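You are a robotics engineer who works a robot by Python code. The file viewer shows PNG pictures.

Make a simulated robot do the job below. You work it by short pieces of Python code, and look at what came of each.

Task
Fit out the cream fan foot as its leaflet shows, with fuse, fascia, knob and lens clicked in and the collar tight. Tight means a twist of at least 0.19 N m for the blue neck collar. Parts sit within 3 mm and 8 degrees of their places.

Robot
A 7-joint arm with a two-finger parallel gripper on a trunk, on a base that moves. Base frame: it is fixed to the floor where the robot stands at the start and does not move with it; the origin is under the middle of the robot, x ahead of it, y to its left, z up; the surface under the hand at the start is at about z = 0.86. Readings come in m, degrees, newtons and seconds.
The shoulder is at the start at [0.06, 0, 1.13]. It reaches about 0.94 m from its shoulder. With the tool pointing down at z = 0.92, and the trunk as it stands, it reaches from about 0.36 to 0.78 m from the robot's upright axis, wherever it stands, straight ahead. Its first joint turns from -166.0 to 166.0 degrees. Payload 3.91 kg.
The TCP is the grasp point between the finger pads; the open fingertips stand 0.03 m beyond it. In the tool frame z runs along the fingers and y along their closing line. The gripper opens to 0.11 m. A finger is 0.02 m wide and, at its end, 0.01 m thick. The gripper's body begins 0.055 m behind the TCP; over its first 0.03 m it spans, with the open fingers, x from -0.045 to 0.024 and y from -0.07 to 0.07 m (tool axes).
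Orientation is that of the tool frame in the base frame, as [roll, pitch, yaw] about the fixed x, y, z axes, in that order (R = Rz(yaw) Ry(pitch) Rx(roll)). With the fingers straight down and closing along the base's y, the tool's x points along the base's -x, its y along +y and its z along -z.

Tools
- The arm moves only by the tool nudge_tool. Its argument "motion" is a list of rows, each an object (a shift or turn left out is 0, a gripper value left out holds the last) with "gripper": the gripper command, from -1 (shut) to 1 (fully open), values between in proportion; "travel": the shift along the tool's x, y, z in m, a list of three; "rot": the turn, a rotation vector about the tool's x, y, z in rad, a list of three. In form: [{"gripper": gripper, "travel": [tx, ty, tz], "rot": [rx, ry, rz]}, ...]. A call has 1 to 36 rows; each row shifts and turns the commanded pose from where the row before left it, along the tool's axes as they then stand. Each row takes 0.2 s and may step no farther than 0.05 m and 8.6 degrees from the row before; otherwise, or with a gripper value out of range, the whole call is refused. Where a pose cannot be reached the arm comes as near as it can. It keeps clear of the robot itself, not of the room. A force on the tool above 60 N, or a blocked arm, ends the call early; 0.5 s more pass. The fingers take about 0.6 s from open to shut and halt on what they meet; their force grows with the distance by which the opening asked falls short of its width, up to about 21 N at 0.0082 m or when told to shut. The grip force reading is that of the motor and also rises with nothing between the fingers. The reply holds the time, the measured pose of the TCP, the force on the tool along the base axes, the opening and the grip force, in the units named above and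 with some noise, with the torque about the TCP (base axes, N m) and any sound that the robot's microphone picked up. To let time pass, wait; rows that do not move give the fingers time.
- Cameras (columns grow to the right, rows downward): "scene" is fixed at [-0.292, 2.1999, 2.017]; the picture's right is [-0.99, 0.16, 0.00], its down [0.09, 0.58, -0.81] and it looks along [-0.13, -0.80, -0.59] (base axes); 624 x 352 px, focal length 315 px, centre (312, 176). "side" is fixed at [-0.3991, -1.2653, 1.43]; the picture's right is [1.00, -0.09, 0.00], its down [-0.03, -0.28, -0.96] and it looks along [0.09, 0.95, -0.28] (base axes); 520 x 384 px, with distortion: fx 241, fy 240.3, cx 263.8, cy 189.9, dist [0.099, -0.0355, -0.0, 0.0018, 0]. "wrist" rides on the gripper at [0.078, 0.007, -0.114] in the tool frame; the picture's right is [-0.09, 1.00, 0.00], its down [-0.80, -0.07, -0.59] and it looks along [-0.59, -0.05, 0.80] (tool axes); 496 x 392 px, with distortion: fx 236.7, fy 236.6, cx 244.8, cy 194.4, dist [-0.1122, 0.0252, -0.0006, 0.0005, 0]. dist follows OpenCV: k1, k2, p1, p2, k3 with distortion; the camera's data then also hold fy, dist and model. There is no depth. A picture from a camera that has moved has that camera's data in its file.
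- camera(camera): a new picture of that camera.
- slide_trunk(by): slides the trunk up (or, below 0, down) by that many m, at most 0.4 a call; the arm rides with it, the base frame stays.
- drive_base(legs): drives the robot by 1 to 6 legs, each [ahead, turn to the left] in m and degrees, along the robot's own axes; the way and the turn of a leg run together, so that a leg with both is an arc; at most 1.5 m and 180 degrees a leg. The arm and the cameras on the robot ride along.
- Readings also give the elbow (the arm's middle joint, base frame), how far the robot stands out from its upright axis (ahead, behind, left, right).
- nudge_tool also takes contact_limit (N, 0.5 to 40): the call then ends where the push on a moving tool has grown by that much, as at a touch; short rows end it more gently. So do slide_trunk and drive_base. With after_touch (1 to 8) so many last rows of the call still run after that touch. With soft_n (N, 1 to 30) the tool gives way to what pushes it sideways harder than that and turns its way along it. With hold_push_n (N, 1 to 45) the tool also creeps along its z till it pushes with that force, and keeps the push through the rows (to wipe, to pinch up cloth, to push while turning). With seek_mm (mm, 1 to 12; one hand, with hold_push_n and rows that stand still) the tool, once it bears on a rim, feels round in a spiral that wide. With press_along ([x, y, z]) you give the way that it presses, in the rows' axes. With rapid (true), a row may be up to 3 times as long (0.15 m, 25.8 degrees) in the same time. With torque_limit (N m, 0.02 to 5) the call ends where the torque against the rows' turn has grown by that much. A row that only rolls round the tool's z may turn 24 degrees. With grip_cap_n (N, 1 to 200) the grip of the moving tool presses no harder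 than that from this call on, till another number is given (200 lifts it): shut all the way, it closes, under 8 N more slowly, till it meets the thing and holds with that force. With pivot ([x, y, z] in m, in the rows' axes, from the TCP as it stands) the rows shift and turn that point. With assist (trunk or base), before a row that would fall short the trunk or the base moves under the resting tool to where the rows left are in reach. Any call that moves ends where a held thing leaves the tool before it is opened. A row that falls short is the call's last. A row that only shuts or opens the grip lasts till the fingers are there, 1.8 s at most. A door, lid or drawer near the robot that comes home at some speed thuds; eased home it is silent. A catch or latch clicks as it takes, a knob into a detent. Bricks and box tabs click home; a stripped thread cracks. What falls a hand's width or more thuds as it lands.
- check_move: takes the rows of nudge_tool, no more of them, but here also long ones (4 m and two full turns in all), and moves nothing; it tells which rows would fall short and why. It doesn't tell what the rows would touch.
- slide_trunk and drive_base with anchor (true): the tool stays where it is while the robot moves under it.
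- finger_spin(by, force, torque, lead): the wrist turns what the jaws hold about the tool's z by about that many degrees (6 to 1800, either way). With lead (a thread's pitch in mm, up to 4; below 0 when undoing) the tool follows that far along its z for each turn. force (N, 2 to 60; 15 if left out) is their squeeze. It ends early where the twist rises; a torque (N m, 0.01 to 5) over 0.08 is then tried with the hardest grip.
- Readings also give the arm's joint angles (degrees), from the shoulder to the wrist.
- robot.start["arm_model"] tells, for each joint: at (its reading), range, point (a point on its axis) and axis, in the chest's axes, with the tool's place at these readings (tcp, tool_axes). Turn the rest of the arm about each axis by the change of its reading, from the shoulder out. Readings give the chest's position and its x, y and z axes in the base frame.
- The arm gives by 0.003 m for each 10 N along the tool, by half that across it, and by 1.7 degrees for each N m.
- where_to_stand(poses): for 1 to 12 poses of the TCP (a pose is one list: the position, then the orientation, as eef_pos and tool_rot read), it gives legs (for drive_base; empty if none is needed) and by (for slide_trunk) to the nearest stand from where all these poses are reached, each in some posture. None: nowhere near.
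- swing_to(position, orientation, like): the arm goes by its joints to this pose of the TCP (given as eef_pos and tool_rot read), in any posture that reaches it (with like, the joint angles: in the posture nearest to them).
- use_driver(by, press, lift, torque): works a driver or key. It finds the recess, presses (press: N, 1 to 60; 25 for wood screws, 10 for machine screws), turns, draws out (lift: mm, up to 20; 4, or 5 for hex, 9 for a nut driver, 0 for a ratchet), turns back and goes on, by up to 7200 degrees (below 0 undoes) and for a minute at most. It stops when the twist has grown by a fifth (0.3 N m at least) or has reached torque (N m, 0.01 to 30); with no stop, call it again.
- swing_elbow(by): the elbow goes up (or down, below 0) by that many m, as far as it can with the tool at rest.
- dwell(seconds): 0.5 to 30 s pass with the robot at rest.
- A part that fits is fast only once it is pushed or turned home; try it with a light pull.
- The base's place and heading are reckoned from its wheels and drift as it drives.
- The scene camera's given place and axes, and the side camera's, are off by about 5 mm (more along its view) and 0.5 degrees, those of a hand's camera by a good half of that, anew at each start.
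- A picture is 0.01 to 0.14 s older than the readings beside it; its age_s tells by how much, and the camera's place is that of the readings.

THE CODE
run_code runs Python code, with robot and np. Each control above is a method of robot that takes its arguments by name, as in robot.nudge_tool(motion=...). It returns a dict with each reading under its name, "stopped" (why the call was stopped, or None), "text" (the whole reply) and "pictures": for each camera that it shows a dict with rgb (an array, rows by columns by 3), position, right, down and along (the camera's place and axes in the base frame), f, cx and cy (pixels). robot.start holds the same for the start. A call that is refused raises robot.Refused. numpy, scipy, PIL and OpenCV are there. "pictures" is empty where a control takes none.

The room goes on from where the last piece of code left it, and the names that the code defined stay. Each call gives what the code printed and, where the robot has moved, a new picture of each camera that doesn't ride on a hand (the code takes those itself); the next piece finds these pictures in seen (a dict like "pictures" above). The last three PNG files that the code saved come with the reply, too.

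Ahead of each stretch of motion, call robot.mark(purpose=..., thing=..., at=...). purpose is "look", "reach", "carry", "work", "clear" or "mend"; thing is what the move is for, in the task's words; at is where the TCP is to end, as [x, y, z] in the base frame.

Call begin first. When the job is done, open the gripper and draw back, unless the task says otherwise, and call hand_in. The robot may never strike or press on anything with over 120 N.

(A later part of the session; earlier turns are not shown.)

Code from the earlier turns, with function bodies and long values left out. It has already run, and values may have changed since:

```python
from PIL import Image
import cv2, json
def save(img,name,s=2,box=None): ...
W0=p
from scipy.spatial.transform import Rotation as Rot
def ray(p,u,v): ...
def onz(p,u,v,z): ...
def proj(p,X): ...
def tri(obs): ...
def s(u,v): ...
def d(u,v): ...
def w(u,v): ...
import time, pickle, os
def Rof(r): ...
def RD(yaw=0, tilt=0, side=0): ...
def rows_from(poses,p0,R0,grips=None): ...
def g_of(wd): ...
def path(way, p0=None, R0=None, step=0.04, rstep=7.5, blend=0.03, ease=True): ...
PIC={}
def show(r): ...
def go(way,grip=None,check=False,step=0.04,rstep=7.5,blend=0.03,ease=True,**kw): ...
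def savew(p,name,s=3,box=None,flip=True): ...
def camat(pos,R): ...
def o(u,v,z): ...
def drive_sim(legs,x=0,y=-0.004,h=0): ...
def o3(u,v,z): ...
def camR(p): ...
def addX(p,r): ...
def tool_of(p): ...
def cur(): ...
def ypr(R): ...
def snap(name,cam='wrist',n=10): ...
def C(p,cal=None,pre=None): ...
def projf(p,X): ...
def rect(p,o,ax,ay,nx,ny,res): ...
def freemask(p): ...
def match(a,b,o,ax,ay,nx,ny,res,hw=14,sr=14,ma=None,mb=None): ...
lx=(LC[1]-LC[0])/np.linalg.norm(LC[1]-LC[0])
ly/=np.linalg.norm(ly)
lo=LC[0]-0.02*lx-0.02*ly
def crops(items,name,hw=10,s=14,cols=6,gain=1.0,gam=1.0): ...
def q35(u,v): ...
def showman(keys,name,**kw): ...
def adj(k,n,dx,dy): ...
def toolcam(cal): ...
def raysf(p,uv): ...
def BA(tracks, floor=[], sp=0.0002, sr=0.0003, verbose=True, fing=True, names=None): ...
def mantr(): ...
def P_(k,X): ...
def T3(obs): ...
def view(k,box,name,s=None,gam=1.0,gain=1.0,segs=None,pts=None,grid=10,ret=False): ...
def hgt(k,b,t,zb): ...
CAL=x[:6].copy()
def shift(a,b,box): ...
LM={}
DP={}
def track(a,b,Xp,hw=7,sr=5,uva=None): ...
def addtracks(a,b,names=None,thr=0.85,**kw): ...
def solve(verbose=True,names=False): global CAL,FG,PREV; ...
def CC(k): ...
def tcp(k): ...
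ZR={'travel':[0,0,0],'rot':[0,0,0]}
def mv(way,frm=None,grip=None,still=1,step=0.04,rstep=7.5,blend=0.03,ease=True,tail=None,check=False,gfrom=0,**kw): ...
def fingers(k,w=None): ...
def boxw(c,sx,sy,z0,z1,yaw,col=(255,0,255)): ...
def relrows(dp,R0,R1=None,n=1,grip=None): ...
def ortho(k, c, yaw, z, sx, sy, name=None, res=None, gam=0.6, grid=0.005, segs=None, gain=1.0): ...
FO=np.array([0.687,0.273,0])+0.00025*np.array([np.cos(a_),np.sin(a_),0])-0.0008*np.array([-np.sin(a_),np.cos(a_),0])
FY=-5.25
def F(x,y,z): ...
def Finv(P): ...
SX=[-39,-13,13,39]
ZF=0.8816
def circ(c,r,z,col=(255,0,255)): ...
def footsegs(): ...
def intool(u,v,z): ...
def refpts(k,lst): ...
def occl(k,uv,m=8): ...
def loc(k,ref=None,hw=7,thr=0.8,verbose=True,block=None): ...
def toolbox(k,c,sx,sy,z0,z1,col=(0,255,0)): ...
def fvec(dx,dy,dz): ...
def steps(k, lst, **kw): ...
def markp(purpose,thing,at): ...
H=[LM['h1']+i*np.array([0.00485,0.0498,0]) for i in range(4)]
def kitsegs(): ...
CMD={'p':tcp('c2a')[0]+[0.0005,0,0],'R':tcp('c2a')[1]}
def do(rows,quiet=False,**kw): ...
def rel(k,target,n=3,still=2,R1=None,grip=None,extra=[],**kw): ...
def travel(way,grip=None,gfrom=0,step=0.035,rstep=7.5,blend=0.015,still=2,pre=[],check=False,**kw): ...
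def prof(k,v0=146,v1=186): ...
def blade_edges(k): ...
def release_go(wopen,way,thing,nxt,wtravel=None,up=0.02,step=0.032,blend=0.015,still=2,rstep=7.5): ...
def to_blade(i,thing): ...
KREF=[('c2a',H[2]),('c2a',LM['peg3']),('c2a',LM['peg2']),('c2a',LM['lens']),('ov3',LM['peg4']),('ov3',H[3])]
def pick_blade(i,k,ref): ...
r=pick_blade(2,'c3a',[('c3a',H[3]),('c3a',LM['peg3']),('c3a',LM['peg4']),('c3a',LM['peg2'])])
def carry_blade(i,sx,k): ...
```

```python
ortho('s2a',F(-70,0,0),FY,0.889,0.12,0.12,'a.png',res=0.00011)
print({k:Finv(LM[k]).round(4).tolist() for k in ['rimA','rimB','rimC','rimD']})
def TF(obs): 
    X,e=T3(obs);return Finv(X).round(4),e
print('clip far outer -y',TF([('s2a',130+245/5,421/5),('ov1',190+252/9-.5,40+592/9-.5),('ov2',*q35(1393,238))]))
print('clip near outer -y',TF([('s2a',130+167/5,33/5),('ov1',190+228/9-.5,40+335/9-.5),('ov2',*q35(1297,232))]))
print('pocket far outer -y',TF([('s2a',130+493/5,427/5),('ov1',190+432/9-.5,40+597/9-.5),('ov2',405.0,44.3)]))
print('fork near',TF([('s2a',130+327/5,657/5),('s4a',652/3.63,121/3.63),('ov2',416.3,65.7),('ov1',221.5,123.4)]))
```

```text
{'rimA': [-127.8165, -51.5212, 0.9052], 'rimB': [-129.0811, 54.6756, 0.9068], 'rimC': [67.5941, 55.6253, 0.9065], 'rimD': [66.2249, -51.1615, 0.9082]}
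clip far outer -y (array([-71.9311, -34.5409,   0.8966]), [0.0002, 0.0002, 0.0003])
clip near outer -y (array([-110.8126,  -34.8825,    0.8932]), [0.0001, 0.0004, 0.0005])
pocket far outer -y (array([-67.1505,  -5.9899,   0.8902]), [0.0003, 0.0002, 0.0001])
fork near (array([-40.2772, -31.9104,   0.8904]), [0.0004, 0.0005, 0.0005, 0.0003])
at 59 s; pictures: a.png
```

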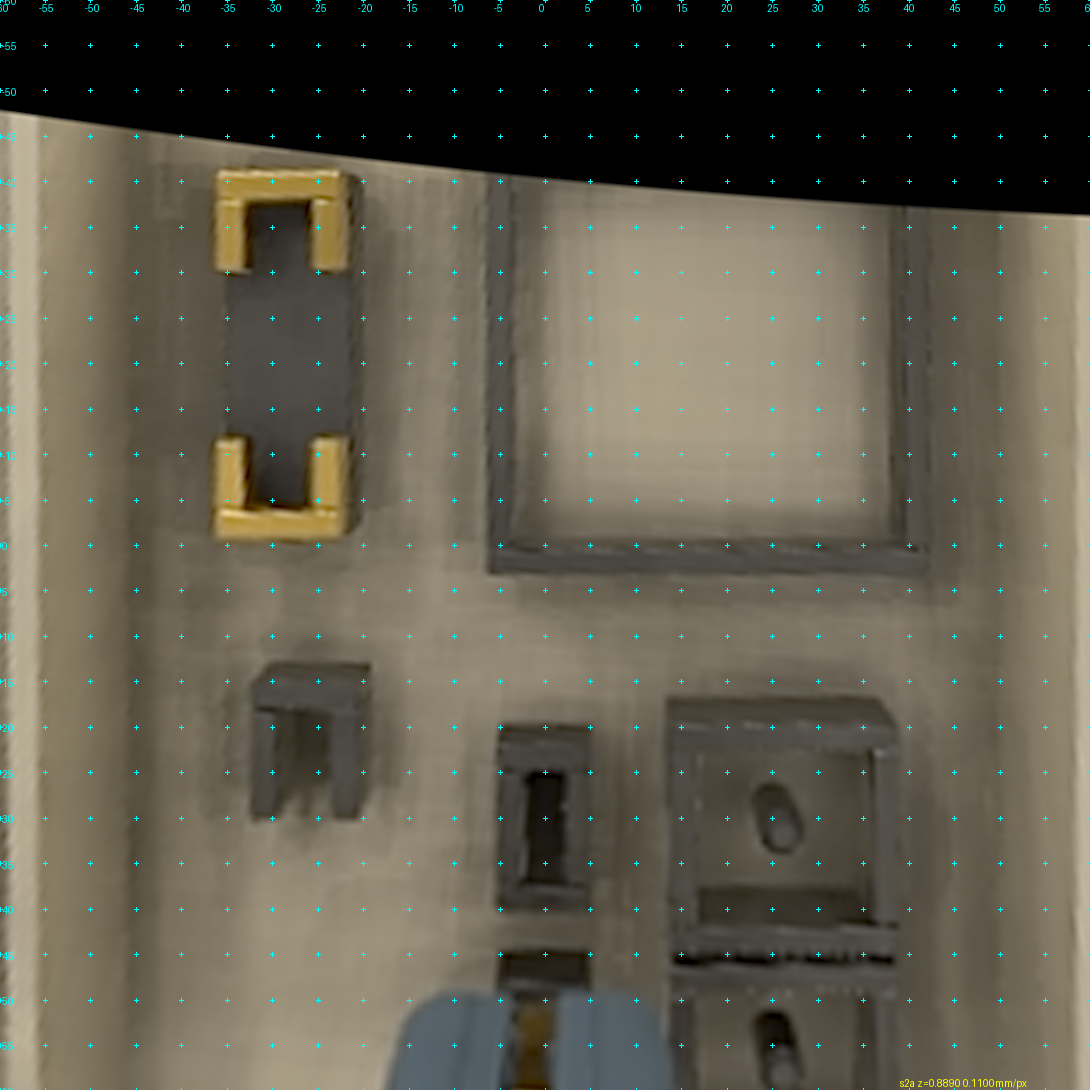

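```python
MP=dict(sa=18,sb=10,sw=2.6,hs=7.5,wa=24.8,ww=3,hw=9.5,wy=26,pr=2.3,hp=9.3,fy=-26,fb=11.6,fw=3,f0=40,f1=54.5,hf=9,px=-91,py=18,pa=48.5,pb=48.5,pw=3,hk=8,cx=-91,cy=-28,ca=39,cb=13.4,cw=3,cl=10.8,hb=8,hc=13,x0=-128,x1=67,y0=-51.3,y1=55,rw=2.6,hr=25.5,pitch=26)
EXTRA=[]
def Bx(x0,x1,y0,y1,z0,z1,m): return (np.array([[x0,y0],[x1,y0],[x1,y1],[x0,y1]],float),z0,z1,m)
def Cy(x,y,r,z0,z1,m,n=12): t=np.arange(n)*2*np.pi/n;return (np.c_[x+r*np.cos(t),y+r*np.sin(t)],z0,z1,m)
def Fr(x,y,a,b,w,z0,z1,m): return [Bx(x-a/2,x-a/2+w,y-b/2,y+b/2,z0,z1,m),Bx(x+a/2-w,x+a/2,y-b/2,y+b/2,z0,z1,m),Bx(x-a/2,x+a/2,y-b/2,y-b/2+w,z0,z1,m),Bx(x-a/2,x+a/2,y+b/2-w,y+b/2,z0,z1,m)]
def model(m):
    o=[]
    for i in range(4):
        x=(i-1.5)*m['pitch'];o+=Fr(x,0,m['sa'],m['sb'],m['sw'],0,m['hs'],'d')+Fr(x,m['wy'],m['wa'],m['wa'],m['ww'],0,m['hw'],'d')+[Cy(x,m['wy'],m['pr'],0,m['hp'],'p')]
        o+=[Bx(x-m['sa']/2+1,x+m['sa']/2-1,-m['sb']/2+1,m['sb']/2-1,0,0.05,'sf'),Bx(x-m['wa']/2+1,x+m['wa']/2-1,m['wy']-m['wa']/2+1,m['wy']+m['wa']/2-1,0,0.05,'wf')]
        if i<3: o+=[Bx(x+10,x+16,m['wy']-m['wa']/2+0.1,m['wy']+m['wa']/2-0.1,0,0.03,'gap')]
    for s_ in (-1,1):
        a,b=sorted([s_*m['f0'],s_*m['f1']]);c,d_=sorted([s_*m['f1'],s_*(m['f1']-m['fw'])]);y0,y1=m['fy']-m['fb']/2,m['fy']+m['fb']/2
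        o+=[Bx(a,b,y0,y0+m['fw'],0,m['hf'],'d'),Bx(a,b,y1-m['fw'],y1,0,m['hf'],'d'),Bx(c,d_,y0,y1,0,m['hf'],'d')]
        e1=m['cx']+s_*m['ca']/2;a,b=sorted([e1,e1-s_*m['cl']]);c,d_=sorted([e1,e1-s_*m['cw']]);y0,y1=m['cy']-m['cb']/2,m['cy']+m['cb']/2
        o+=[Bx(a,b,y0,y0+m['cw'],m['hb'],m['hc'],'b'),Bx(a,b,y1-m['cw'],y1,m['hb'],m['hc'],'b'),Bx(c,d_,y0,y1,m['hb'],m['hc'],'b')]
    o+=[Bx(m['cx']-m['ca']/2,m['cx']+m['ca']/2,y0,y1,0,m['hb'],'d')]+Fr(m['px'],m['py'],m['pa'],m['pb'],m['pw'],0,m['hk'],'d')
    o+=Fr((m['x0']+m['x1'])/2,(m['y0']+m['y1'])/2,m['x1']-m['x0'],m['y1']-m['y0'],m['rw'],0,m['hr'],'r')
    return o
SS=4;_g=np.meshgrid((np.arange(496*SS)+0.5)/SS-0.5,(np.arange(260*SS)+0.5)/SS-0.5)
NG=raysf(W0,np.c_[_g[0].ravel(),_g[1].ravel()])[:,:2].reshape(260*SS,496*SS,2).astype(np.float32)
def fcam(k):
    q=dict(CC(k));Ri=Rot.from_euler('z',-FY,degrees=True);q['position']=Ri.apply(q['position']-FO-[0,0,ZF])*1e3
    for a in ['right','down','along']: q[a]=Ri.apply(q[a])
    return q
CLS={'floor':0}
def render(cam,solids):
    M=np.stack([cam['right'],cam['down'],cam['along']]);o=cam['position'];ID=np.zeros(NG.shape[:2],np.int16)
    def dep(n,d0,sl):
        nc=(M@n).astype(np.float32);return np.float32(d0-n@o)/(NG[sl][...,0]*nc[0]+NG[sl][...,1]*nc[1]+nc[2])
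    Z=dep(np.array([0,0,1.]),0,np.s_[:,:]);Z[Z<0]=1e6
    for P,z0,z1,m in solids:
        faces=[(np.c_[P,np.full(len(P),z1)],np.array([0,0,1.]),m+'t')]
        for i in range(len(P) if z1-z0>0.1 else 0):
            a,b=P[i],P[(i+1)%len(P)];n=np.array([b[1]-a[1],a[0]-b[0],0]);n/=np.linalg.norm(n)
            faces.append((np.array([[*a,z0],[*b,z0],[*b,z1],[*a,z1]]),n,m+str(int(round(np.arctan2(n[1],n[0])/np.pi*2))%4)))
        for V,n,c in faces:
            if n@(o-V[0])<=0: continue
            L=np.linalg.norm(np.roll(V,-1,0)-V,axis=1);Vs=np.concatenate([np.linspace(V[i],V[(i+1)%len(V)],int(L[i]/8)+1,endpoint=False) for i in range(len(V))])
            uv=projf(cam,Vs);uv=uv[uv[:,0]>-999]
            if len(uv)<3: continue
            uv=(uv+0.5)*SS-0.5;lo_=np.maximum(np.floor(uv.min(0)).astype(int)-1,0);hi_=np.minimum(np.ceil(uv.max(0)).astype(int)+2,[496*SS,260*SS])
            if (hi_<=lo_).any(): continue
            sl=np.s_[lo_[1]:hi_[1],lo_[0]:hi_[0]];z=dep(n,n@V[0],sl);ok=(z>0)&(z<Z[sl]+1e-3)
            for i in range(len(V)):
                en=M@np.cross(V[i]-o,V[(i+1)%len(V)]-o);en=en.astype(np.float32)
                ok&=(NG[sl][...,0]*en[0]+NG[sl][...,1]*en[1]+en[2])<=0
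            Z[sl][ok]=z[ok];ID[sl][ok]=CLS.setdefault(c,len(CLS))
    return ID,Z
def fingermask(k,held=None):
    w=PIC[k]['w'];tc=toolcam(CAL);m=np.zeros((260,496),np.uint8)
    for s_ in (-1,1):
        for part in [[(0.0105,0.0135,0.031),(0.0105,0.0135,0.0)],[(0.0105,0.019,0.007),(0.0105,0.023,-0.05)]]:
            q=[[sx*x,s_*(w/2+yy),z] for x,y,z in part for yy in (0,y) for sx in (-1,1)]
            cv2.fillConvexPoly(m,cv2.convexHull(projf(tc,q).round().astype(np.int32)),255)
    if held is not None:
        x0,x1,y0,y1,z0,z1=held;cv2.fillConvexPoly(m,cv2.convexHull(projf(tc,[[x,y,z] for x in (x0,x1) for y in (y0,y1) for z in (z0,z1)]).round().astype(np.int32)),255)
    cv2.fillPoly(m,[np.array([[0,246],[496,218],[496,260],[0,260]])],255)
    return cv2.dilate(m,np.ones((5,5),np.uint8))>0
def down(a): return cv2.resize(a,(496,260),interpolation=cv2.INTER_AREA)
class Fit:
    def __init__(s,k,held=None,ignore=[],solids=None,sig=0.55):
        s.k=k;s.sig=sig;s.I=np.sqrt(PIC[k].get('f32',PIC[k]['rgb'])[:260].astype(np.float32).mean(2)+3);s.base=~fingermask(k,held);s.ignore=ignore;s.solids=solids
    def hp(s,a):
        return (a-cv2.GaussianBlur(a*s.m,(0,0),2.5)/s.den)[s.mb]
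    def setup(s,sol):
        cam=fcam(s.k);ID,Z=render(cam,sol);m=MP;z=down(Z)
        D=np.dstack([down(NG),np.ones((260,496),np.float32)])@np.stack([cam['right'],cam['down'],cam['along']]);Pw=cam['position']+D*z[...,None];s.Pw=Pw
        ok=s.base&(Pw[...,0]>m['x0']-1)&(Pw[...,0]<m['x1']+1)&(Pw[...,1]>m['y0']-1)&(Pw[...,1]<m['y1']+1)
        if s.ignore: ok&=~(cv2.dilate(down((render(cam,s.ignore)[0]>0).astype(np.float32)),np.ones((3,3)))>0)
        ok[:2]=False;ok[:,:2]=False;ok[:,-2:]=False
        s.m=ok.astype(np.float32);s.den=np.maximum(cv2.GaussianBlur(s.m,(0,0),2.5),1e-3);s.mb=ok
        ids=np.unique(ID[::2,::2]);A=np.stack([s.hp(cv2.GaussianBlur(down((ID==i).astype(np.float32)),(0,0),s.sig)) for i in ids],1);s.y=s.hp(s.I);wt=np.ones(len(s.y))
        for it in range(3):
            c=np.linalg.solve((A.T*wt)@A+1e-2*np.eye(len(ids)),(A.T*wt)@s.y);r=s.y-A@c;wt=1/(1+(r/0.35)**2)
        s.lut=np.zeros(400,np.float32);s.lut[ids]=c;s.wt=wt;s.r=r;s.S=cv2.GaussianBlur(down(s.lut[ID]),(0,0),s.sig);s.cam=cam
        s.Sg=[cv2.GaussianBlur(down(np.gradient(s.lut[ID],axis=a)*SS),(0,0),s.sig) for a in (1,0)]
    def syn(s,sol): return s.hp(cv2.GaussianBlur(down(s.lut[render(s.cam,sol)[0]]),(0,0),s.sig))
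    def Jpose(s):
        d0=DP.get(s.k,np.zeros(6)).copy();Pw=s.Pw.reshape(-1,3);u0=projf(s.cam,Pw);J=[]
        for i in range(6):
            d=d0.copy();d[i]+=1e-5;DP[s.k]=d;du=((projf(fcam(s.k),Pw)-u0)/1e-5).reshape(260,496,2).clip(-1e4,1e4).astype(np.float32)
            J.append(s.hp(-(s.Sg[0]*du[...,0]+s.Sg[1]*du[...,1])))
        DP[s.k]=d0;return np.stack(J,1).astype(float)
PRI=np.diag(1/np.array([0.001]*3+[0.0012]*3)**2);SIG=0.8
def floc(k,held=None,ignore=[],n=7,verbose=True,reset=True,sol=None):
    if reset: DP[k]=np.zeros(6)
    sol=(model(MP)+EXTRA) if sol is None else sol
    for it in range(n):
        f=Fit(k,held,ignore,sig=0.55 if (it>1 or not reset) else 1.0);f.setup(sol);J=f.Jpose();Hs=(J.T*f.wt)@J/SIG**2+PRI
        st=np.linalg.solve(Hs,(J.T*f.wt)@f.r/SIG**2-PRI@DP[k]);DP[k]=DP[k]+st*(1.4 if it<n-1 else 1)
    e,R=tcp(k)
    if verbose: print(f'floc {k}: fit {1-(f.r**2).sum()/(f.y**2).sum():.2f} last',(st[:3]*1e3).round(2),'corr',(DP[k][:3]*1e3).round(2),np.degrees(DP[k][3:]).round(2),'| tcp',Finv(e).round(4),'at z_t=40:',Finv(e+R.apply([0,0,0.04]))[:2].round(2),ypr(R).round(2))
    return f
BL=(-0.009,0.009,-0.003,0.003,0.02,0.041)
def blades(idx): return [Bx(SX[i]-6.5,SX[i]+6.5,-2.5,2.5,0,16.5,'x') for i in idx]
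t0=time.time();f=floc('s2a',BL,blades([2,3]));print(time.time()-t0)
f=floc('s4a',BL)
def fshow(f,name,box=(120,0,380,240),s=3):
    a=np.zeros((260,496));b=a.copy();a[f.mb]=f.y;b[f.mb]=f.r
    im=np.hstack([q[box[1]:box[3],box[0]:box[2]] for q in (a,a-b,b)]);Image.fromarray((128+im*70).clip(0,255).astype(np.uint8)).resize((int(im.shape[1]*s),int(im.shape[0]*s)),Image.BICUBIC).save(name)
fshow(f,'a.png',s=2)
```

```text
floc s2a: fit 0.55 last [-0. -0.  0.] corr [-0.03 -0.1   0.39] [-0.08  0.08  0.07] | tcp [-18.4431  -0.2937   0.9343] at z_t=40: [-18.28  -0.31] [-5.05  0.23 -0.04]
4.744502544403076
floc s4a: fit 0.49 last [-0.01  0.    0.  ] corr [ 0.05 -0.13  0.35] [-0.04  0.03  0.06] | tcp [39.3094 -0.9117  0.9454] at z_t=40: [39.37 -1.02] [-5.5   0.07 -0.16]
at 59 s; pictures: a.png
```

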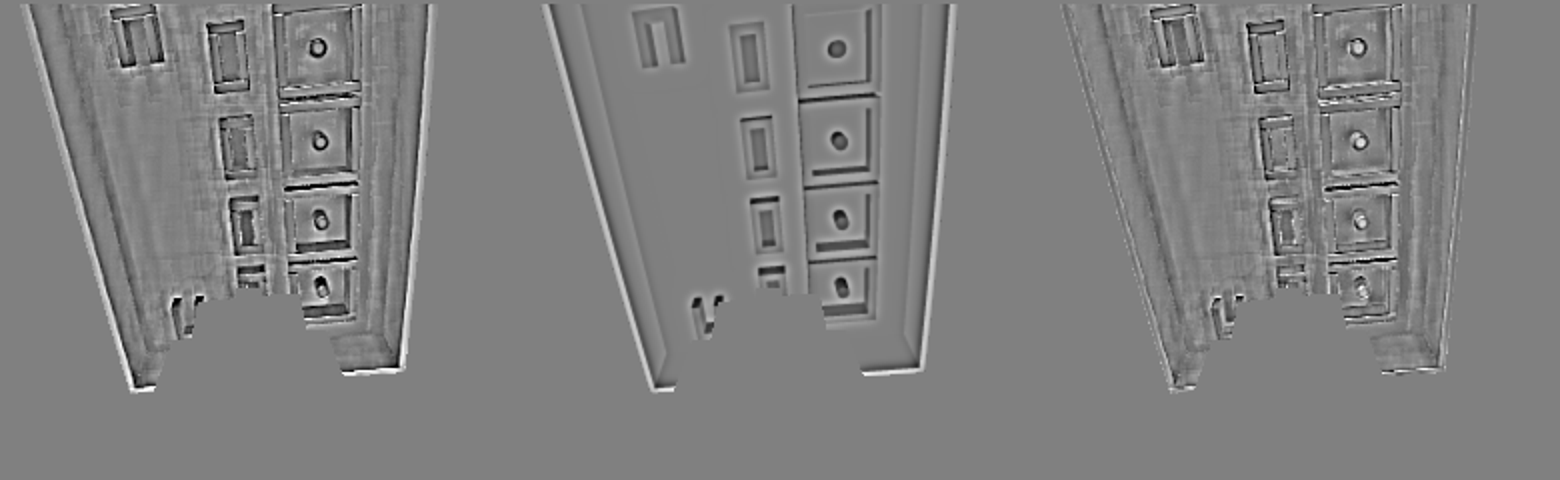

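```python
JP={'s4a':(BL,[]),'s3a':(BL,blades([3])),'s2a':(BL,blades([2,3])),'c1b':(None,[]),'ov1':(None,[]),'ov2':(None,[])}
def joint(JP,names,iters=1,h=0.25,sp=1.5,fn=None):
    fn=fn or (lambda m:model(m)+EXTRA)
    for it in range(iters):
        n=len(names);N=n+6*len(JP);Hs=np.zeros((N,N));g=np.zeros(N);sol=fn(MP);q=[]
        for j,(k,(held,ign)) in enumerate(JP.items()):
            DP.setdefault(k,np.zeros(6));f=Fit(k,held,ign);f.setup(sol);cols=[]
            for nm in names:
                hh=h*(0.3 if nm=='pitch' else 1)
                cols.append((f.syn(fn(dict(MP,**{nm:MP[nm]+hh})))-f.syn(fn(dict(MP,**{nm:MP[nm]-hh}))))/(2*hh))
            J=np.c_[np.stack(cols,1),f.Jpose()];idx=np.r_[0:n,n+6*j:n+6*j+6]
            Hs[np.ix_(idx,idx)]+=(J.T*f.wt)@J/SIG**2;g[idx]+=(J.T*f.wt)@f.r/SIG**2;ii=idx[n:];Hs[np.ix_(ii,ii)]+=PRI;g[ii]-=PRI@DP[k];q.append(round(float(1-(f.r**2).sum()/(f.y**2).sum()),2))
        Hs[:n,:n]+=np.eye(n)/sp**2;st=np.linalg.solve(Hs,g)*1.3
        for i,nm in enumerate(names): MP[nm]+=float(st[i])
        for j,k in enumerate(JP): DP[k]=DP[k]+st[n+6*j:n+6*j+6]
        print(q,'max step',np.abs(st[:n]).max().round(2))
    print({k:round(MP[k],2) for k in names})
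t0=time.time()
for k in ['s3a','c1b','ov1','ov2']: floc(k,*JP[k],n=4,reset=False)
joint(JP,[k for k in MP if k not in('pitch',)],1);print(time.time()-t0)
```

```text
floc s3a: fit 0.47 last [-0.02 -0.03  0.04] corr [-0.29 -0.45  1.11] [-0.08  0.07  0.21] | tcp [18.2267 -0.5077  0.9325] at z_t=40: [18.1  -0.66] [-5.42 -0.2  -0.2 ]
floc c1b: fit 0.75 last [ 0.1  -0.11 -0.13] corr [ 2.66 -1.12 -1.63] [-0.17  0.09  0.02] | tcp [-234.7467  105.629     0.9642] at z_t=40: [-234.67  105.38] [-95.57   0.08  -0.37]
floc ov1: fit 0.65 last [ 0.04 -0.02 -0.03] corr [-0.31  0.16 -0.25] [0.01 0.15 0.1 ] | tcp [-111.5399    3.5641    1.1309] at z_t=40: [-107.56    3.87] [-1.59  5.73 -0.09]
floc ov2: fit 0.71 last [ 0.05 -0.02 -0.07] corr [ 2.57 -1.28 -0.35] [-0.07  0.05  0.06] | tcp [-284.0883  -75.8029    1.1381] at z_t=40: [-284.05  -75.71] [-89.58   0.07   0.13]
[0.49, 0.47, 0.55, 0.75, 0.66, 0.71] max step 0.67
{'sa': 18.4, 'sb': 10.39, 'sw': 2.82, 'hs': 7.37, 'wa': 24.69, 'ww': 2.93, 'hw': 10.17, 'wy': 26.07, 'pr': 2.4, 'hp': 9.2, 'fy': -26.13, 'fb': 11.69, 'fw': 3.02, 'f0': 40.2, 'f1': 54.83, 'hf': 8.92, 'px': -91.1, 'py': 17.95, 'pa': 48.39, 'pb': 48.65, 'pw': 2.82, 'hk': 7.71, 'cx': -91.09, 'cy': -27.93, 'ca': 39.0, 'cb': 13.38, 'cw': 3.05, 'cl': 10.67, 'hb': 7.82, 'hc': 12.74, 'x0': -128.6, 'x1': 67.33, 'y0': -51.35, 'y1': 55.14, 'rw': 2.91, 'hr': 25.37}
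131.35229754447937
at 59 s; pictures: none, as the robot has not moved
```

```python
joint(JP,[k for k in MP if k not in('pitch',)],2)
for k,ig in [('s4d',[]),('s4e',[]),('s3b',[3]),('s3c',[3]),('s2a',[2,3])]: floc(k,BL,blades(ig),n=5,reset=False)
crops([('',k,245,166) for k in ['s4b','s3b','s2a']],'a.png',hw=22,s=9,cols=3,gam=0.55)
```

```text
[0.56, 0.56, 0.61, 0.83, 0.7, 0.75] max step 0.24
[0.57, 0.57, 0.62, 0.84, 0.72, 0.76] max step 0.12
{'sa': 18.59, 'sb': 10.62, 'sw': 2.95, 'hs': 7.38, 'wa': 24.56, 'ww': 2.84, 'hw': 10.46, 'wy': 26.07, 'pr': 2.47, 'hp': 9.13, 'fy': -26.17, 'fb': 11.67, 'fw': 2.99, 'f0': 40.15, 'f1': 55.02, 'hf': 8.87, 'px': -91.05, 'py': 17.92, 'pa': 48.26, 'pb': 48.62, 'pw': 2.7, 'hk': 7.56, 'cx': -91.1, 'cy': -27.93, 'ca': 38.97, 'cb': 13.37, 'cw': 3.08, 'cl': 10.53, 'hb': 7.58, 'hc': 12.54, 'x0': -128.92, 'x1': 67.35, 'y0': -51.31, 'y1': 55.14, 'rw': 2.94, 'hr': 25.41}
floc s4d: fit 0.56 last [-0. -0.  0.] corr [-0.72  0.71 -1.04] [0.01 0.08 0.05] | tcp [38.1689  0.287   0.928 ] at z_t=40: [38.24  0.27] [-5.56  0.1  -0.04]
floc s4e: fit 0.55 last [-0.  0. -0.] corr [-0.32 -0.19 -1.08] [ 0.05 -0.01  0.08] | tcp [38.1268 -0.1317  0.9209] at z_t=40: [38.25 -0.18] [-5.57  0.16 -0.09]
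floc s3b: fit 0.57 last [-0.01 -0.    0.  ] corr [-0.14 -0.01  0.42] [ 0.03  0.01 -0.02] | tcp [13.8777  0.1219  0.9326] at z_t=40: [13.75 -0.01] [-5.47 -0.2  -0.16]
floc s3c: fit 0.55 last [-0.01 -0.    0.  ] corr [ 0.11 -0.51 -0.85] [-0.02  0.08  0.02] | tcp [14.5366 -0.4833  0.9216] at z_t=40: [14.37 -0.5 ] [-5.45 -0.23 -0.01]
floc s2a: fit 0.62 last [ 0.  0. -0.] corr [ 0.14 -0.22 -0.11] [-0.01  0.1   0.03] | tcp [-18.3182  -0.3261   0.9338] at z_t=40: [-18.18  -0.29] [-5.08  0.2   0.03]
at 59 s; pictures: a.png
```

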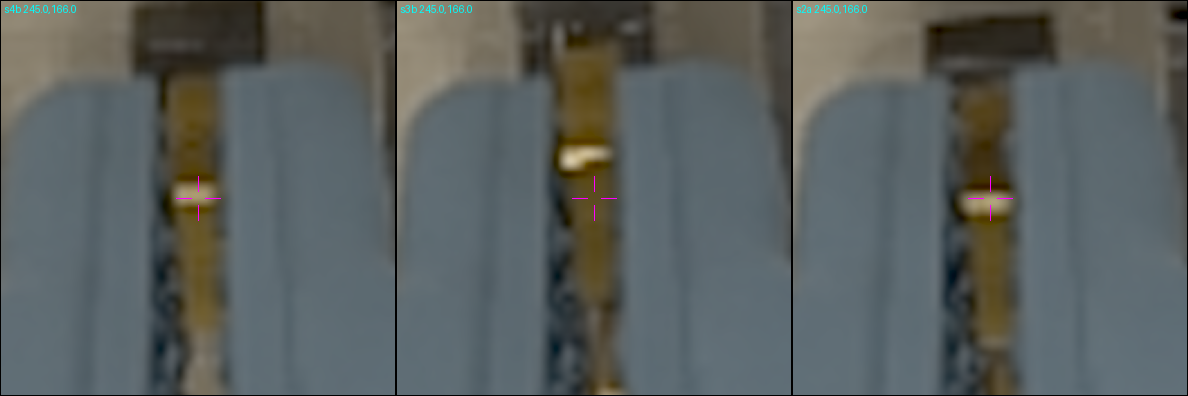

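```python
r=steps('s2a',[(1.6,0,-1.2),(1.4,0,-1.6),(0,0,0),(0,0,0)])
snap('s2b');f=floc('s2b',BL,blades([2,3]))
```

```text
t=60.3 pos=[0.6723 0.2728 0.9318] ypr=[-5.12  0.13  0.07] F=[0.2, 0.1, -0.4] T=[-0.02, -0.01, 0.0] w=0.0033 grip=20.6 | act-cmd [-0.8 -0.2  0.2] [ 0.06 -0.08  0.1 ]
    mean force: [-0.22, -0.17, 0.36]
floc s2b: fit 0.59 last [ 0.01  0.   -0.  ] corr [ 0.55 -0.2  -0.85] [-0.03  0.02  0.04] | tcp [-14.846   -0.3089   0.931 ] at z_t=40: [-14.76  -0.28] [-5.1   0.13  0.03]
at 60 s; pictures: scene, side
```

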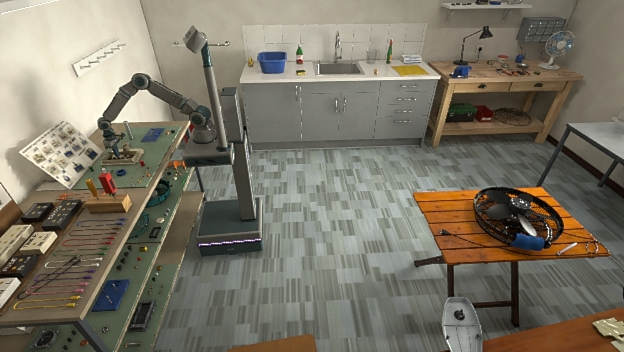

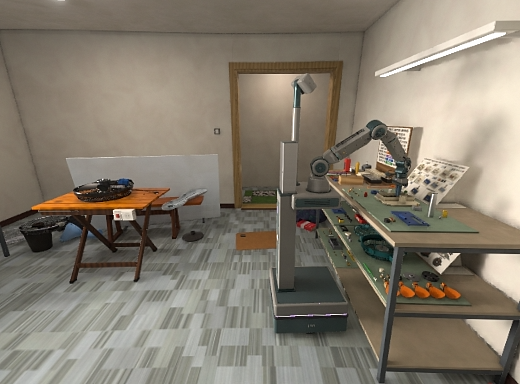

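```python
r=steps('s2b',[(0,0,-1),(0,0,-1),(0,0,-1),(0,0,-1.5),(0,0,-2),(0,0,-2),(0,0,-1.2),(0,0,-0.8),(0,0,0),(0,0,0)],contact_limit=5)
snap('s2c');f=floc('s2c',BL,blades([1,2,3]))
```

```text
t=62.5 pos=[0.6735 0.2731 0.921 ] ypr=[-5.16  0.14  0.1 ] F=[-0.7, 0.4, 0.3] T=[-0.02, 0.04, -0.01] w=0.0033 grip=20.8 | act-cmd [ 0.7  0.1 -0.2] [ 0.07 -0.07  0.03]
    mean force: [-0.23, 0.52, 0.27]
floc s2c: fit 0.60 last [-0. -0.  0.] corr [ 0.08 -0.05 -0.23] [-0.02  0.06  0.08] | tcp [-13.8333  -0.6049   0.9211] at z_t=40: [-13.76  -0.54] [-5.13  0.11  0.08]
at 63 s; pictures: scene, side
```

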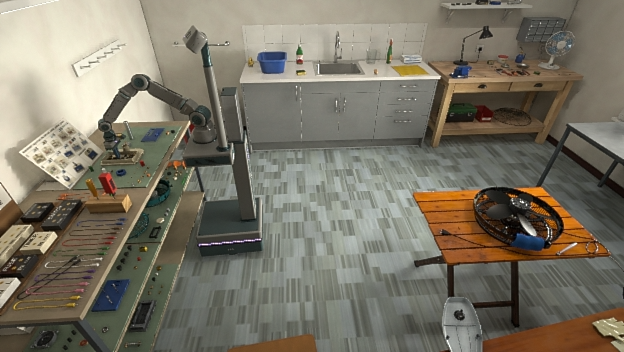

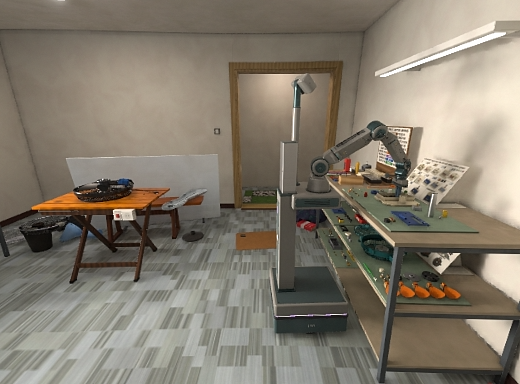

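```python
print('spring',T3([('c3a',280.7,15.8),('W0',350+1517/12-.5,115+598/12-.5)]))
to_blade(3,'brass contact 3')
KREF=[('c3a',H[3]),('c3a',LM['peg3']),('c3a',LM['peg4']),('c3b',H[3]),('c3b',LM['peg4'])]
snap('c4a');loc('c4a',KREF,hw=9,thr=0.7)
view('c4a',(150,0,400,200),'a.png',s=4,gam=0.7,segs=kitsegs()+fingers('c4a'),pts=list(LM.values()),grid=20)
```

```text
spring (array([0.5047, 0.5793, 0.884 ]), [0.0006, 0.0006])
opened 0.0079 [-0.5, -0.7, 1.2]
t=67.0 pos=[0.4763 0.5524 0.9302] ypr=[-95.62  -0.04  -0.22] F=[1.1, -0.2, 0.0] T=[0.0, 0.01, 0.0] w=0.0142 grip=0.1 | act-cmd [-0.7  1.7  3.2] [-0.22  0.04 -0.12]
    mean force: [-0.02, 0.0, 0.33]
loc c4a: n=3 med=0.11 corr [-0.43 -0.33  0.43] [-0.01  0.   -0.  ] tcp [0.4753 0.5527 0.9301] foot [-236.6737  259.9239    0.9301] [-95.64  -0.07  -0.25]
at 67 s; pictures: scene, side, a.png
```

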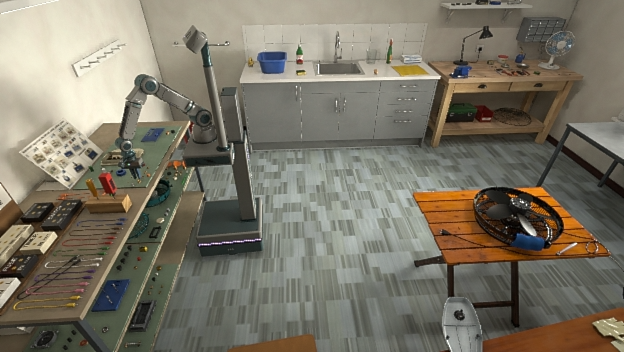

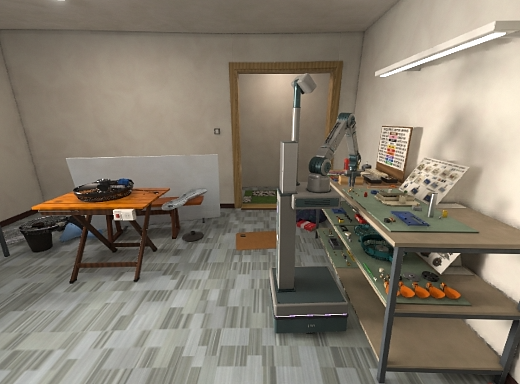

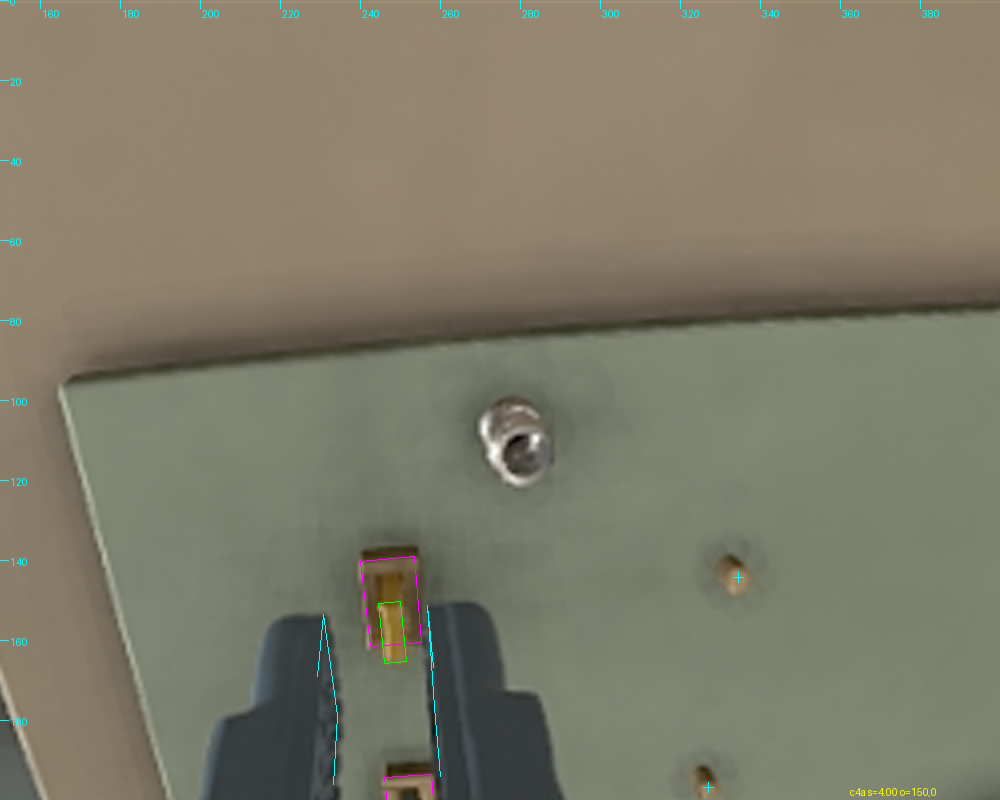

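```python
H[3]=H[3]+[0.0003,0,0]
r=pick_blade(3,'c4a',[('c4a',LM['peg3']),('c4a',LM['peg4']),('c4a',onz(CC('c4a'),166,95,0.871)),('c4a',onz(CC('c4a'),280.5,112.5,0.884))])
def carry_blade(i,sx,k,ign):
    far=blade_edges(f'c{i+1}b')[1];z=tcp(f'c{i+1}b')[0][2]
    dx=((180.5-far)-(z-0.9091)*1e3*0.6)/1.31;print('dx',dx)
    t=F(sx-0.7+dx,-0.35,0.9345);markp('carry',f'brass contact {i+1}',t-[0,0,0.013]);p0=CMD['p']
    travel([(p0+[0,0,0.025],CMD['R']),(p0+[0.01,-0.006,0.06],RD(-90)),(t+[-0.02,0.012,0.036],RD(-10)),(t+[0,0,0.02],RD(FY)),(t,RD(FY))],step=0.03,still=2)
    snap(k);floc(k,BL,blades(ign));print(blade_edges(k))
if 0.002<r['gripper_width']<0.004:
    carry_blade(3,-39,'s1a',[1,2,3])
    crops([('',k,245,166) for k in ['s4b','s2b','s2c','s1a']],'a.png',hw=22,s=9,cols=4,gam=0.55)
```

```text
t=68.5 pos=[0.4795 0.5514 0.9084] ypr=[-95.58  -0.08  -0.17] F=[-0.1, 0.5, 0.4] T=[-0.01, 0.0, 0.0] w=0.0033 grip=20.7 | act-cmd [0.7 1.7 0.6] [-0.11  0.07 -0.05]
    mean force: [-0.06, -0.39, 0.04]
loc c4b: n=4 med=0.15 corr [-2.17 -0.91  1.06] [-0.02  0.01 -0.01] tcp [0.4775 0.5509 0.909 ] foot [-234.3145  258.3257    0.909 ] [-95.57  -0.15  -0.15]
(154.23, 179.57)
dx 0.7527241810196074
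t=72.3 pos=[0.6479 0.2739 0.9326] ypr=[-5.27 -0.13  0.38] F=[-0.3, 0.8, 0.2] T=[-0.02, 0.0, 0.0] w=0.0033 grip=20.6 | act-cmd [-0.5 -1.5 -1.9] [ 0.38  0.13 -0.02]
    mean force: [0.21, 0.14, -0.23]
code45:30: RuntimeWarning: divide by zero encountered in divide
  nc=(M@n).astype(np.float32);return np.float32(d0-n@o)/(NG[sl][...,0]*nc[0]+NG[sl][...,1]*nc[1]+nc[2])
floc s1a: fit 0.61 last [-0.  0.  0.] corr [0.2  0.06 0.39] [-0.02  0.11  0.1 ] | tcp [-38.7739  -1.5386   0.933 ] at z_t=40: [-38.94  -1.26] [-5.24 -0.2   0.42]
(150.25, 179.12)
at 72 s; pictures: scene, side, a.png
```

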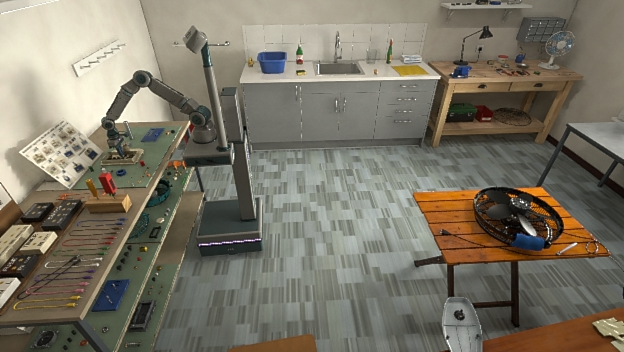

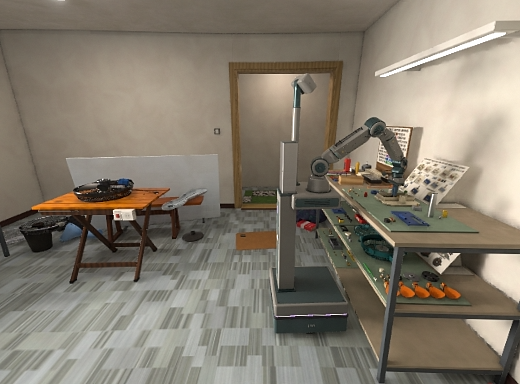

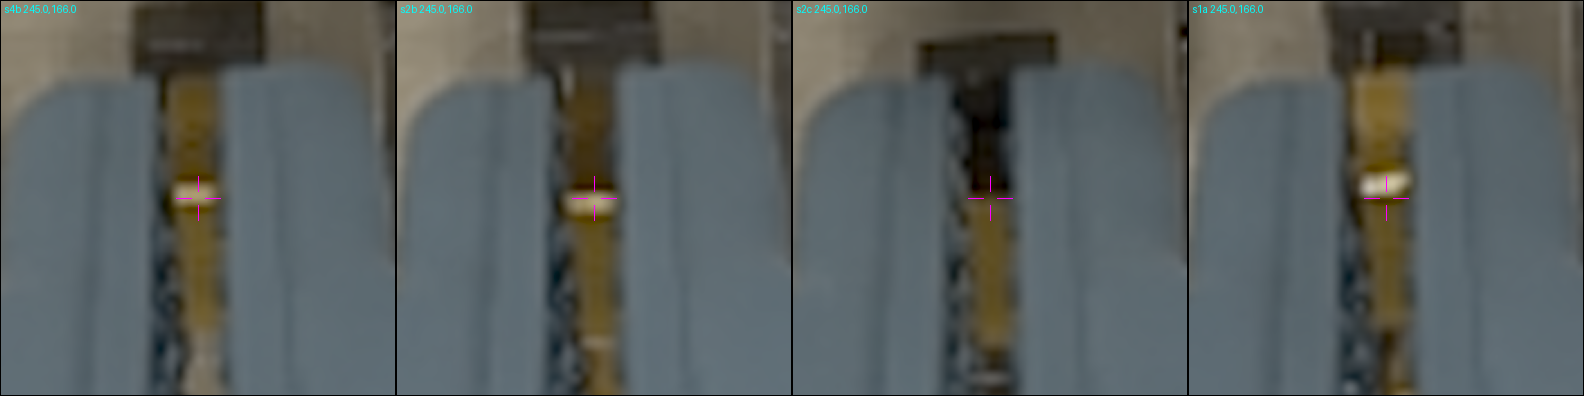

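```python
def approach(k,target,zt,z,held,ign,k2,gain=0.88,n=2):
    # bring the point zt below the TCP over the target (foot mm) while the TCP sinks to z
    e,R=tcp(k);q=Finv(e+R.apply([0,0,zt]));d=(np.array(target)-q[:2])*gain;dz=(z-e[2])*1e3
    r=steps(k,[(d[0]*0.6,d[1]*0.6,dz*0.35),(d[0]*0.4,d[1]*0.4,dz*0.4),(0,0,dz*0.25),(0,0,0),(0,0,0)])
    snap(k2);floc(k2,held,ign);e,R=tcp(k2);q=Finv(e+R.apply([0,0,zt]));err=q[:2]-target;print('error',err.round(2));return err
def sink(k,z,corr=(0,0),limit=5,first=2,maxstep=2.0):
    e,R=tcp(k);D=(e[2]-z)*1e3;l=[(corr[0],corr[1],-0.7)]+[(0,0,-1)]*first;rem=D-0.7-first-1.6;n=int(np.ceil(rem/maxstep));l+=[(0,0,-rem/n)]*n+[(0,0,-1),(0,0,-0.6),(0,0,0),(0,0,0)]
    return steps(k,l,contact_limit=limit)
err=approach('s1a',(-38.95,-0.38),0.04,0.9305,BL,blades([1,2,3]),'s1b')
if np.abs(err).max()<0.7:
    r=sink('s1b',0.9203,-err*0.8*(np.abs(err)>0.15));snap('s1c');f=floc('s1c',BL,blades([0,1,2,3]))
```

```text
t=73.5 pos=[0.6486 0.2738 0.9309] ypr=[-5.31 -0.09  0.42] F=[0.8, 0.1, 0.0] T=[0.01, 0.01, -0.01] w=0.0033 grip=21.3 | act-cmd [ 0.4 -1.8 -0.4] [ 0.33  0.05 -0.06]
    mean force: [0.09, -0.49, -0.24]
floc s1b: fit 0.61 last [-0. -0. -0.] corr [-0.19 -0.04  0.57] [-0.01  0.17  0.06] | tcp [-38.9665  -1.0253   0.931 ] at z_t=40: [-39.11  -0.75] [-5.27 -0.18  0.41]
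error [-0.16 -0.37]
t=75.8 pos=[0.6488 0.2762 0.9205] ypr=[-5.34 -0.15  0.36] F=[-0.7, 0.6, 2.2] T=[-0.03, -0.02, 0.02] w=0.0033 grip=21.1 | act-cmd [0.2 1.  0.1] [ 0.18  0.1  -0.07]
    mean force: [-0.57, -0.56, 1.62]
floc s1c: fit 0.57 last [ 0.  0. -0.] corr [ 0.53 -0.93 -0.17] [-0.04  0.13  0.11] | tcp [-39.1087   0.0803   0.9203] at z_t=40: [-39.31   0.32] [-5.28 -0.25  0.37]
at 76 s; pictures: scene, side
```

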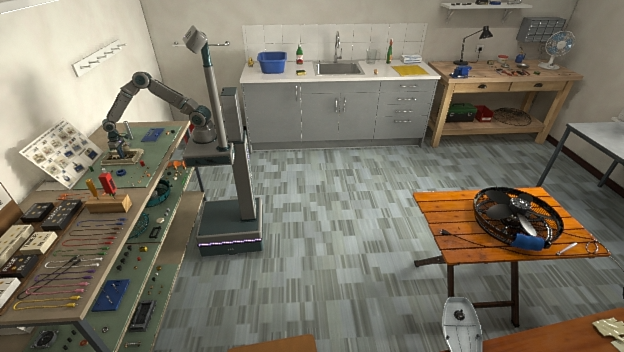

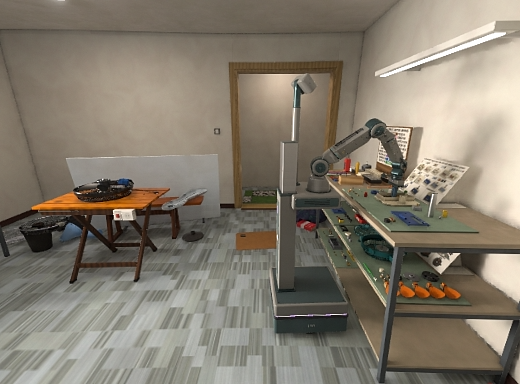

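```python
def sheet(ims,name,cols=None):
    cols=cols or len(ims);w=max(i.width for i in ims);h=max(i.height for i in ims);out=Image.new('RGB',(w*cols,h*((len(ims)+cols-1)//cols)))
    for i,t in enumerate(ims): out.paste(t,((i%cols)*w,(i//cols)*h))
    out.save(name)
ims=[ortho(k,(0.693,0.452),-5.4,0.884,0.07,0.135,res=0.00016,gam=0.8,grid=0.01) for k in ['ov1','ov3','s4a','s1a']]
sheet(ims,'a.png',2)
im=rect(CC('lf2'),lo+0.283*lx+0.07*ly,lx,ly,800,300,0.00008)[0];im2=rect(CC('lf2'),lo+0.20*lx+0.045*ly,lx,ly,800,750,0.0001)[0]
im3=rect(CC('lf1'),lo+0.278*lx+0.07*ly,lx,ly,800,300,0.00008)[0]
sheet([Image.fromarray(np.vstack([im,im3])),Image.fromarray(im2)],'b.png')
```

```text
at 76 s; pictures: a.png, b.png
```

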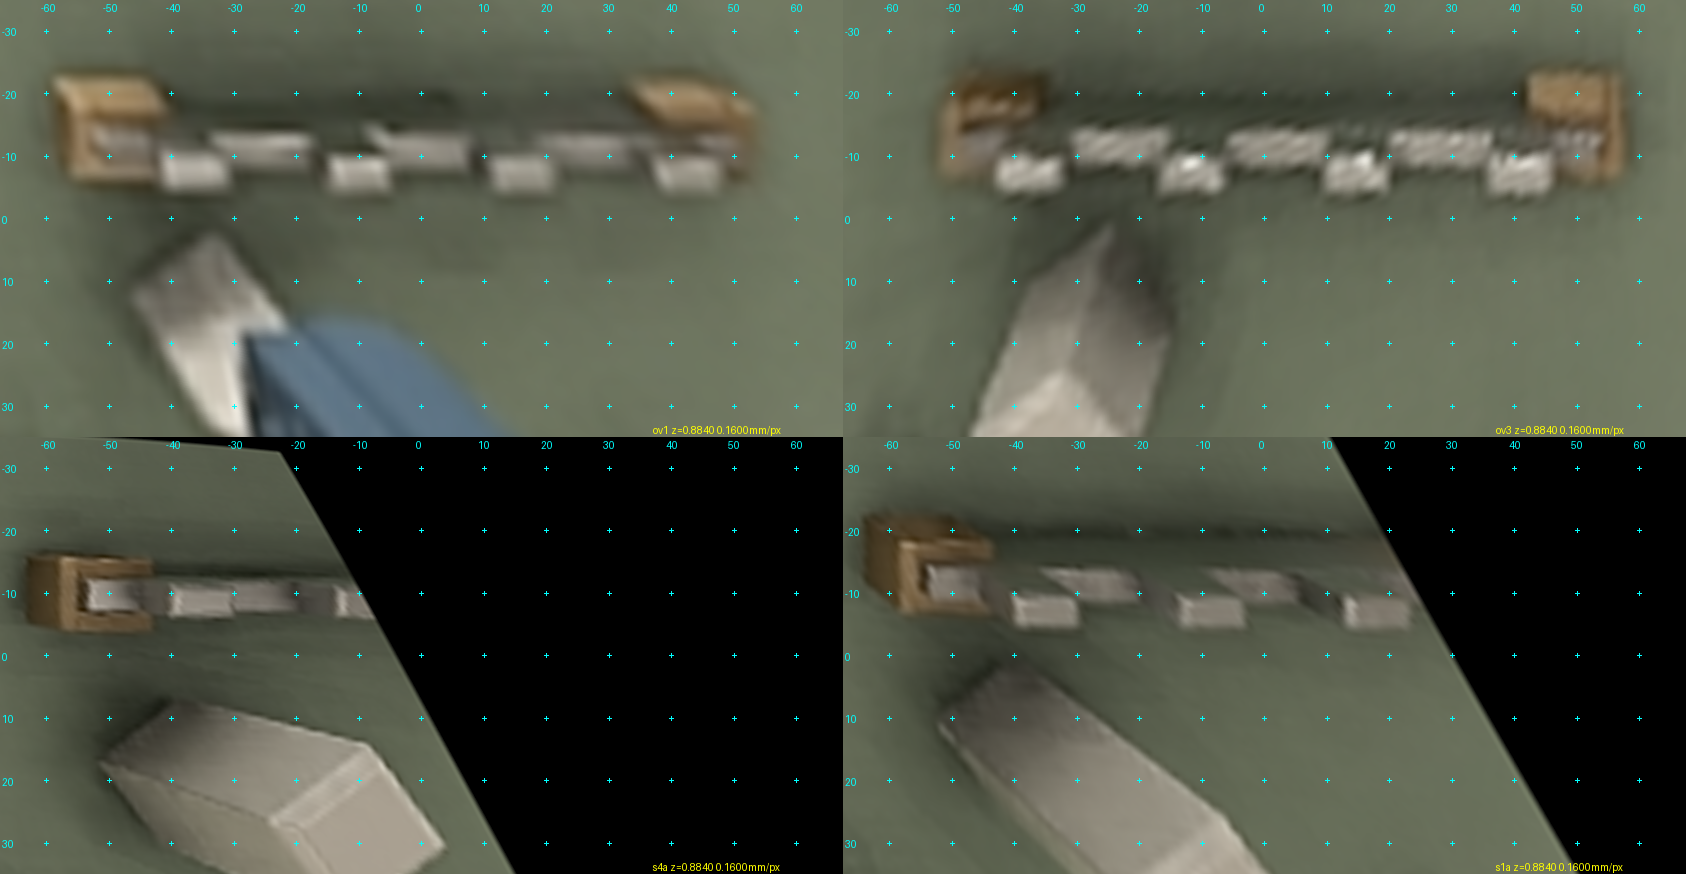

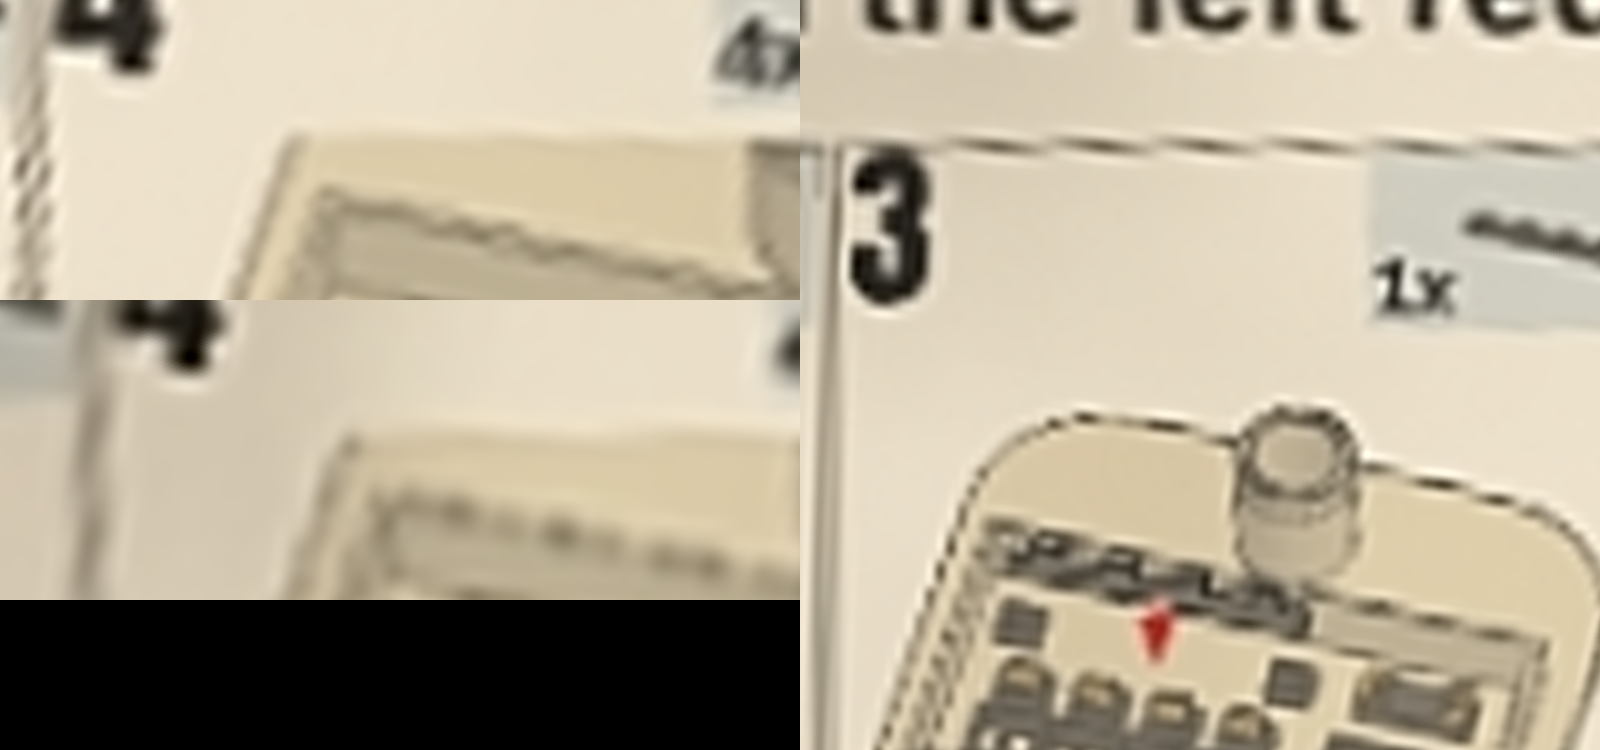

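```python
BAR=np.array([0.6842,0.4546,0]);e=CMD['p']
r=release_go(0.007,[((e[0],e[1]+0.008,0.965),RD(-10)),(BAR+[0,-0.008,0.965],RD(-92)),(BAR+[0,0,0.945],RD(-95.4)),(BAR+[0,0,0.927],RD(-95.4))],'brass contact 4','latch bar',wtravel=0.015)
snap('ba')
def barsegs(c,yaw,z0=0.871):
    Rz=Rot.from_euler('z',yaw,degrees=True);o=boxw(c,0.005,0.103,None,z0+0.010,yaw)
    for sx in SX: o+=boxw(c+Rz.apply([0,sx/1e3,0]),0.005,0.010,None,z0+0.016,yaw,(0,255,0))
    return o
view('ba',(0,0,496,250),'a.png',s=3,gam=0.7,segs=barsegs(BAR,-5.4)+fingers('ba'),grid=20)
view('ba',(205,55,285,200),'b.png',s=7,gam=0.7,segs=barsegs(BAR,-5.4)+fingers('ba'))
```

```text
opened 0.0058 [-0.7, -0.2, -0.4]
t=80.4 pos=[0.6835 0.4559 0.9282] ypr=[-95.64  -0.2   -0.18] F=[0.4, -1.3, -0.1] T=[-0.02, -0.01, 0.01] w=0.015 grip=0.0 | act-cmd [-0.7  1.3  1.2] [-0.18  0.2  -0.25]
    mean force: [0.27, -0.3, 0.41]
at 80 s; pictures: scene, side, a.png, b.png
```

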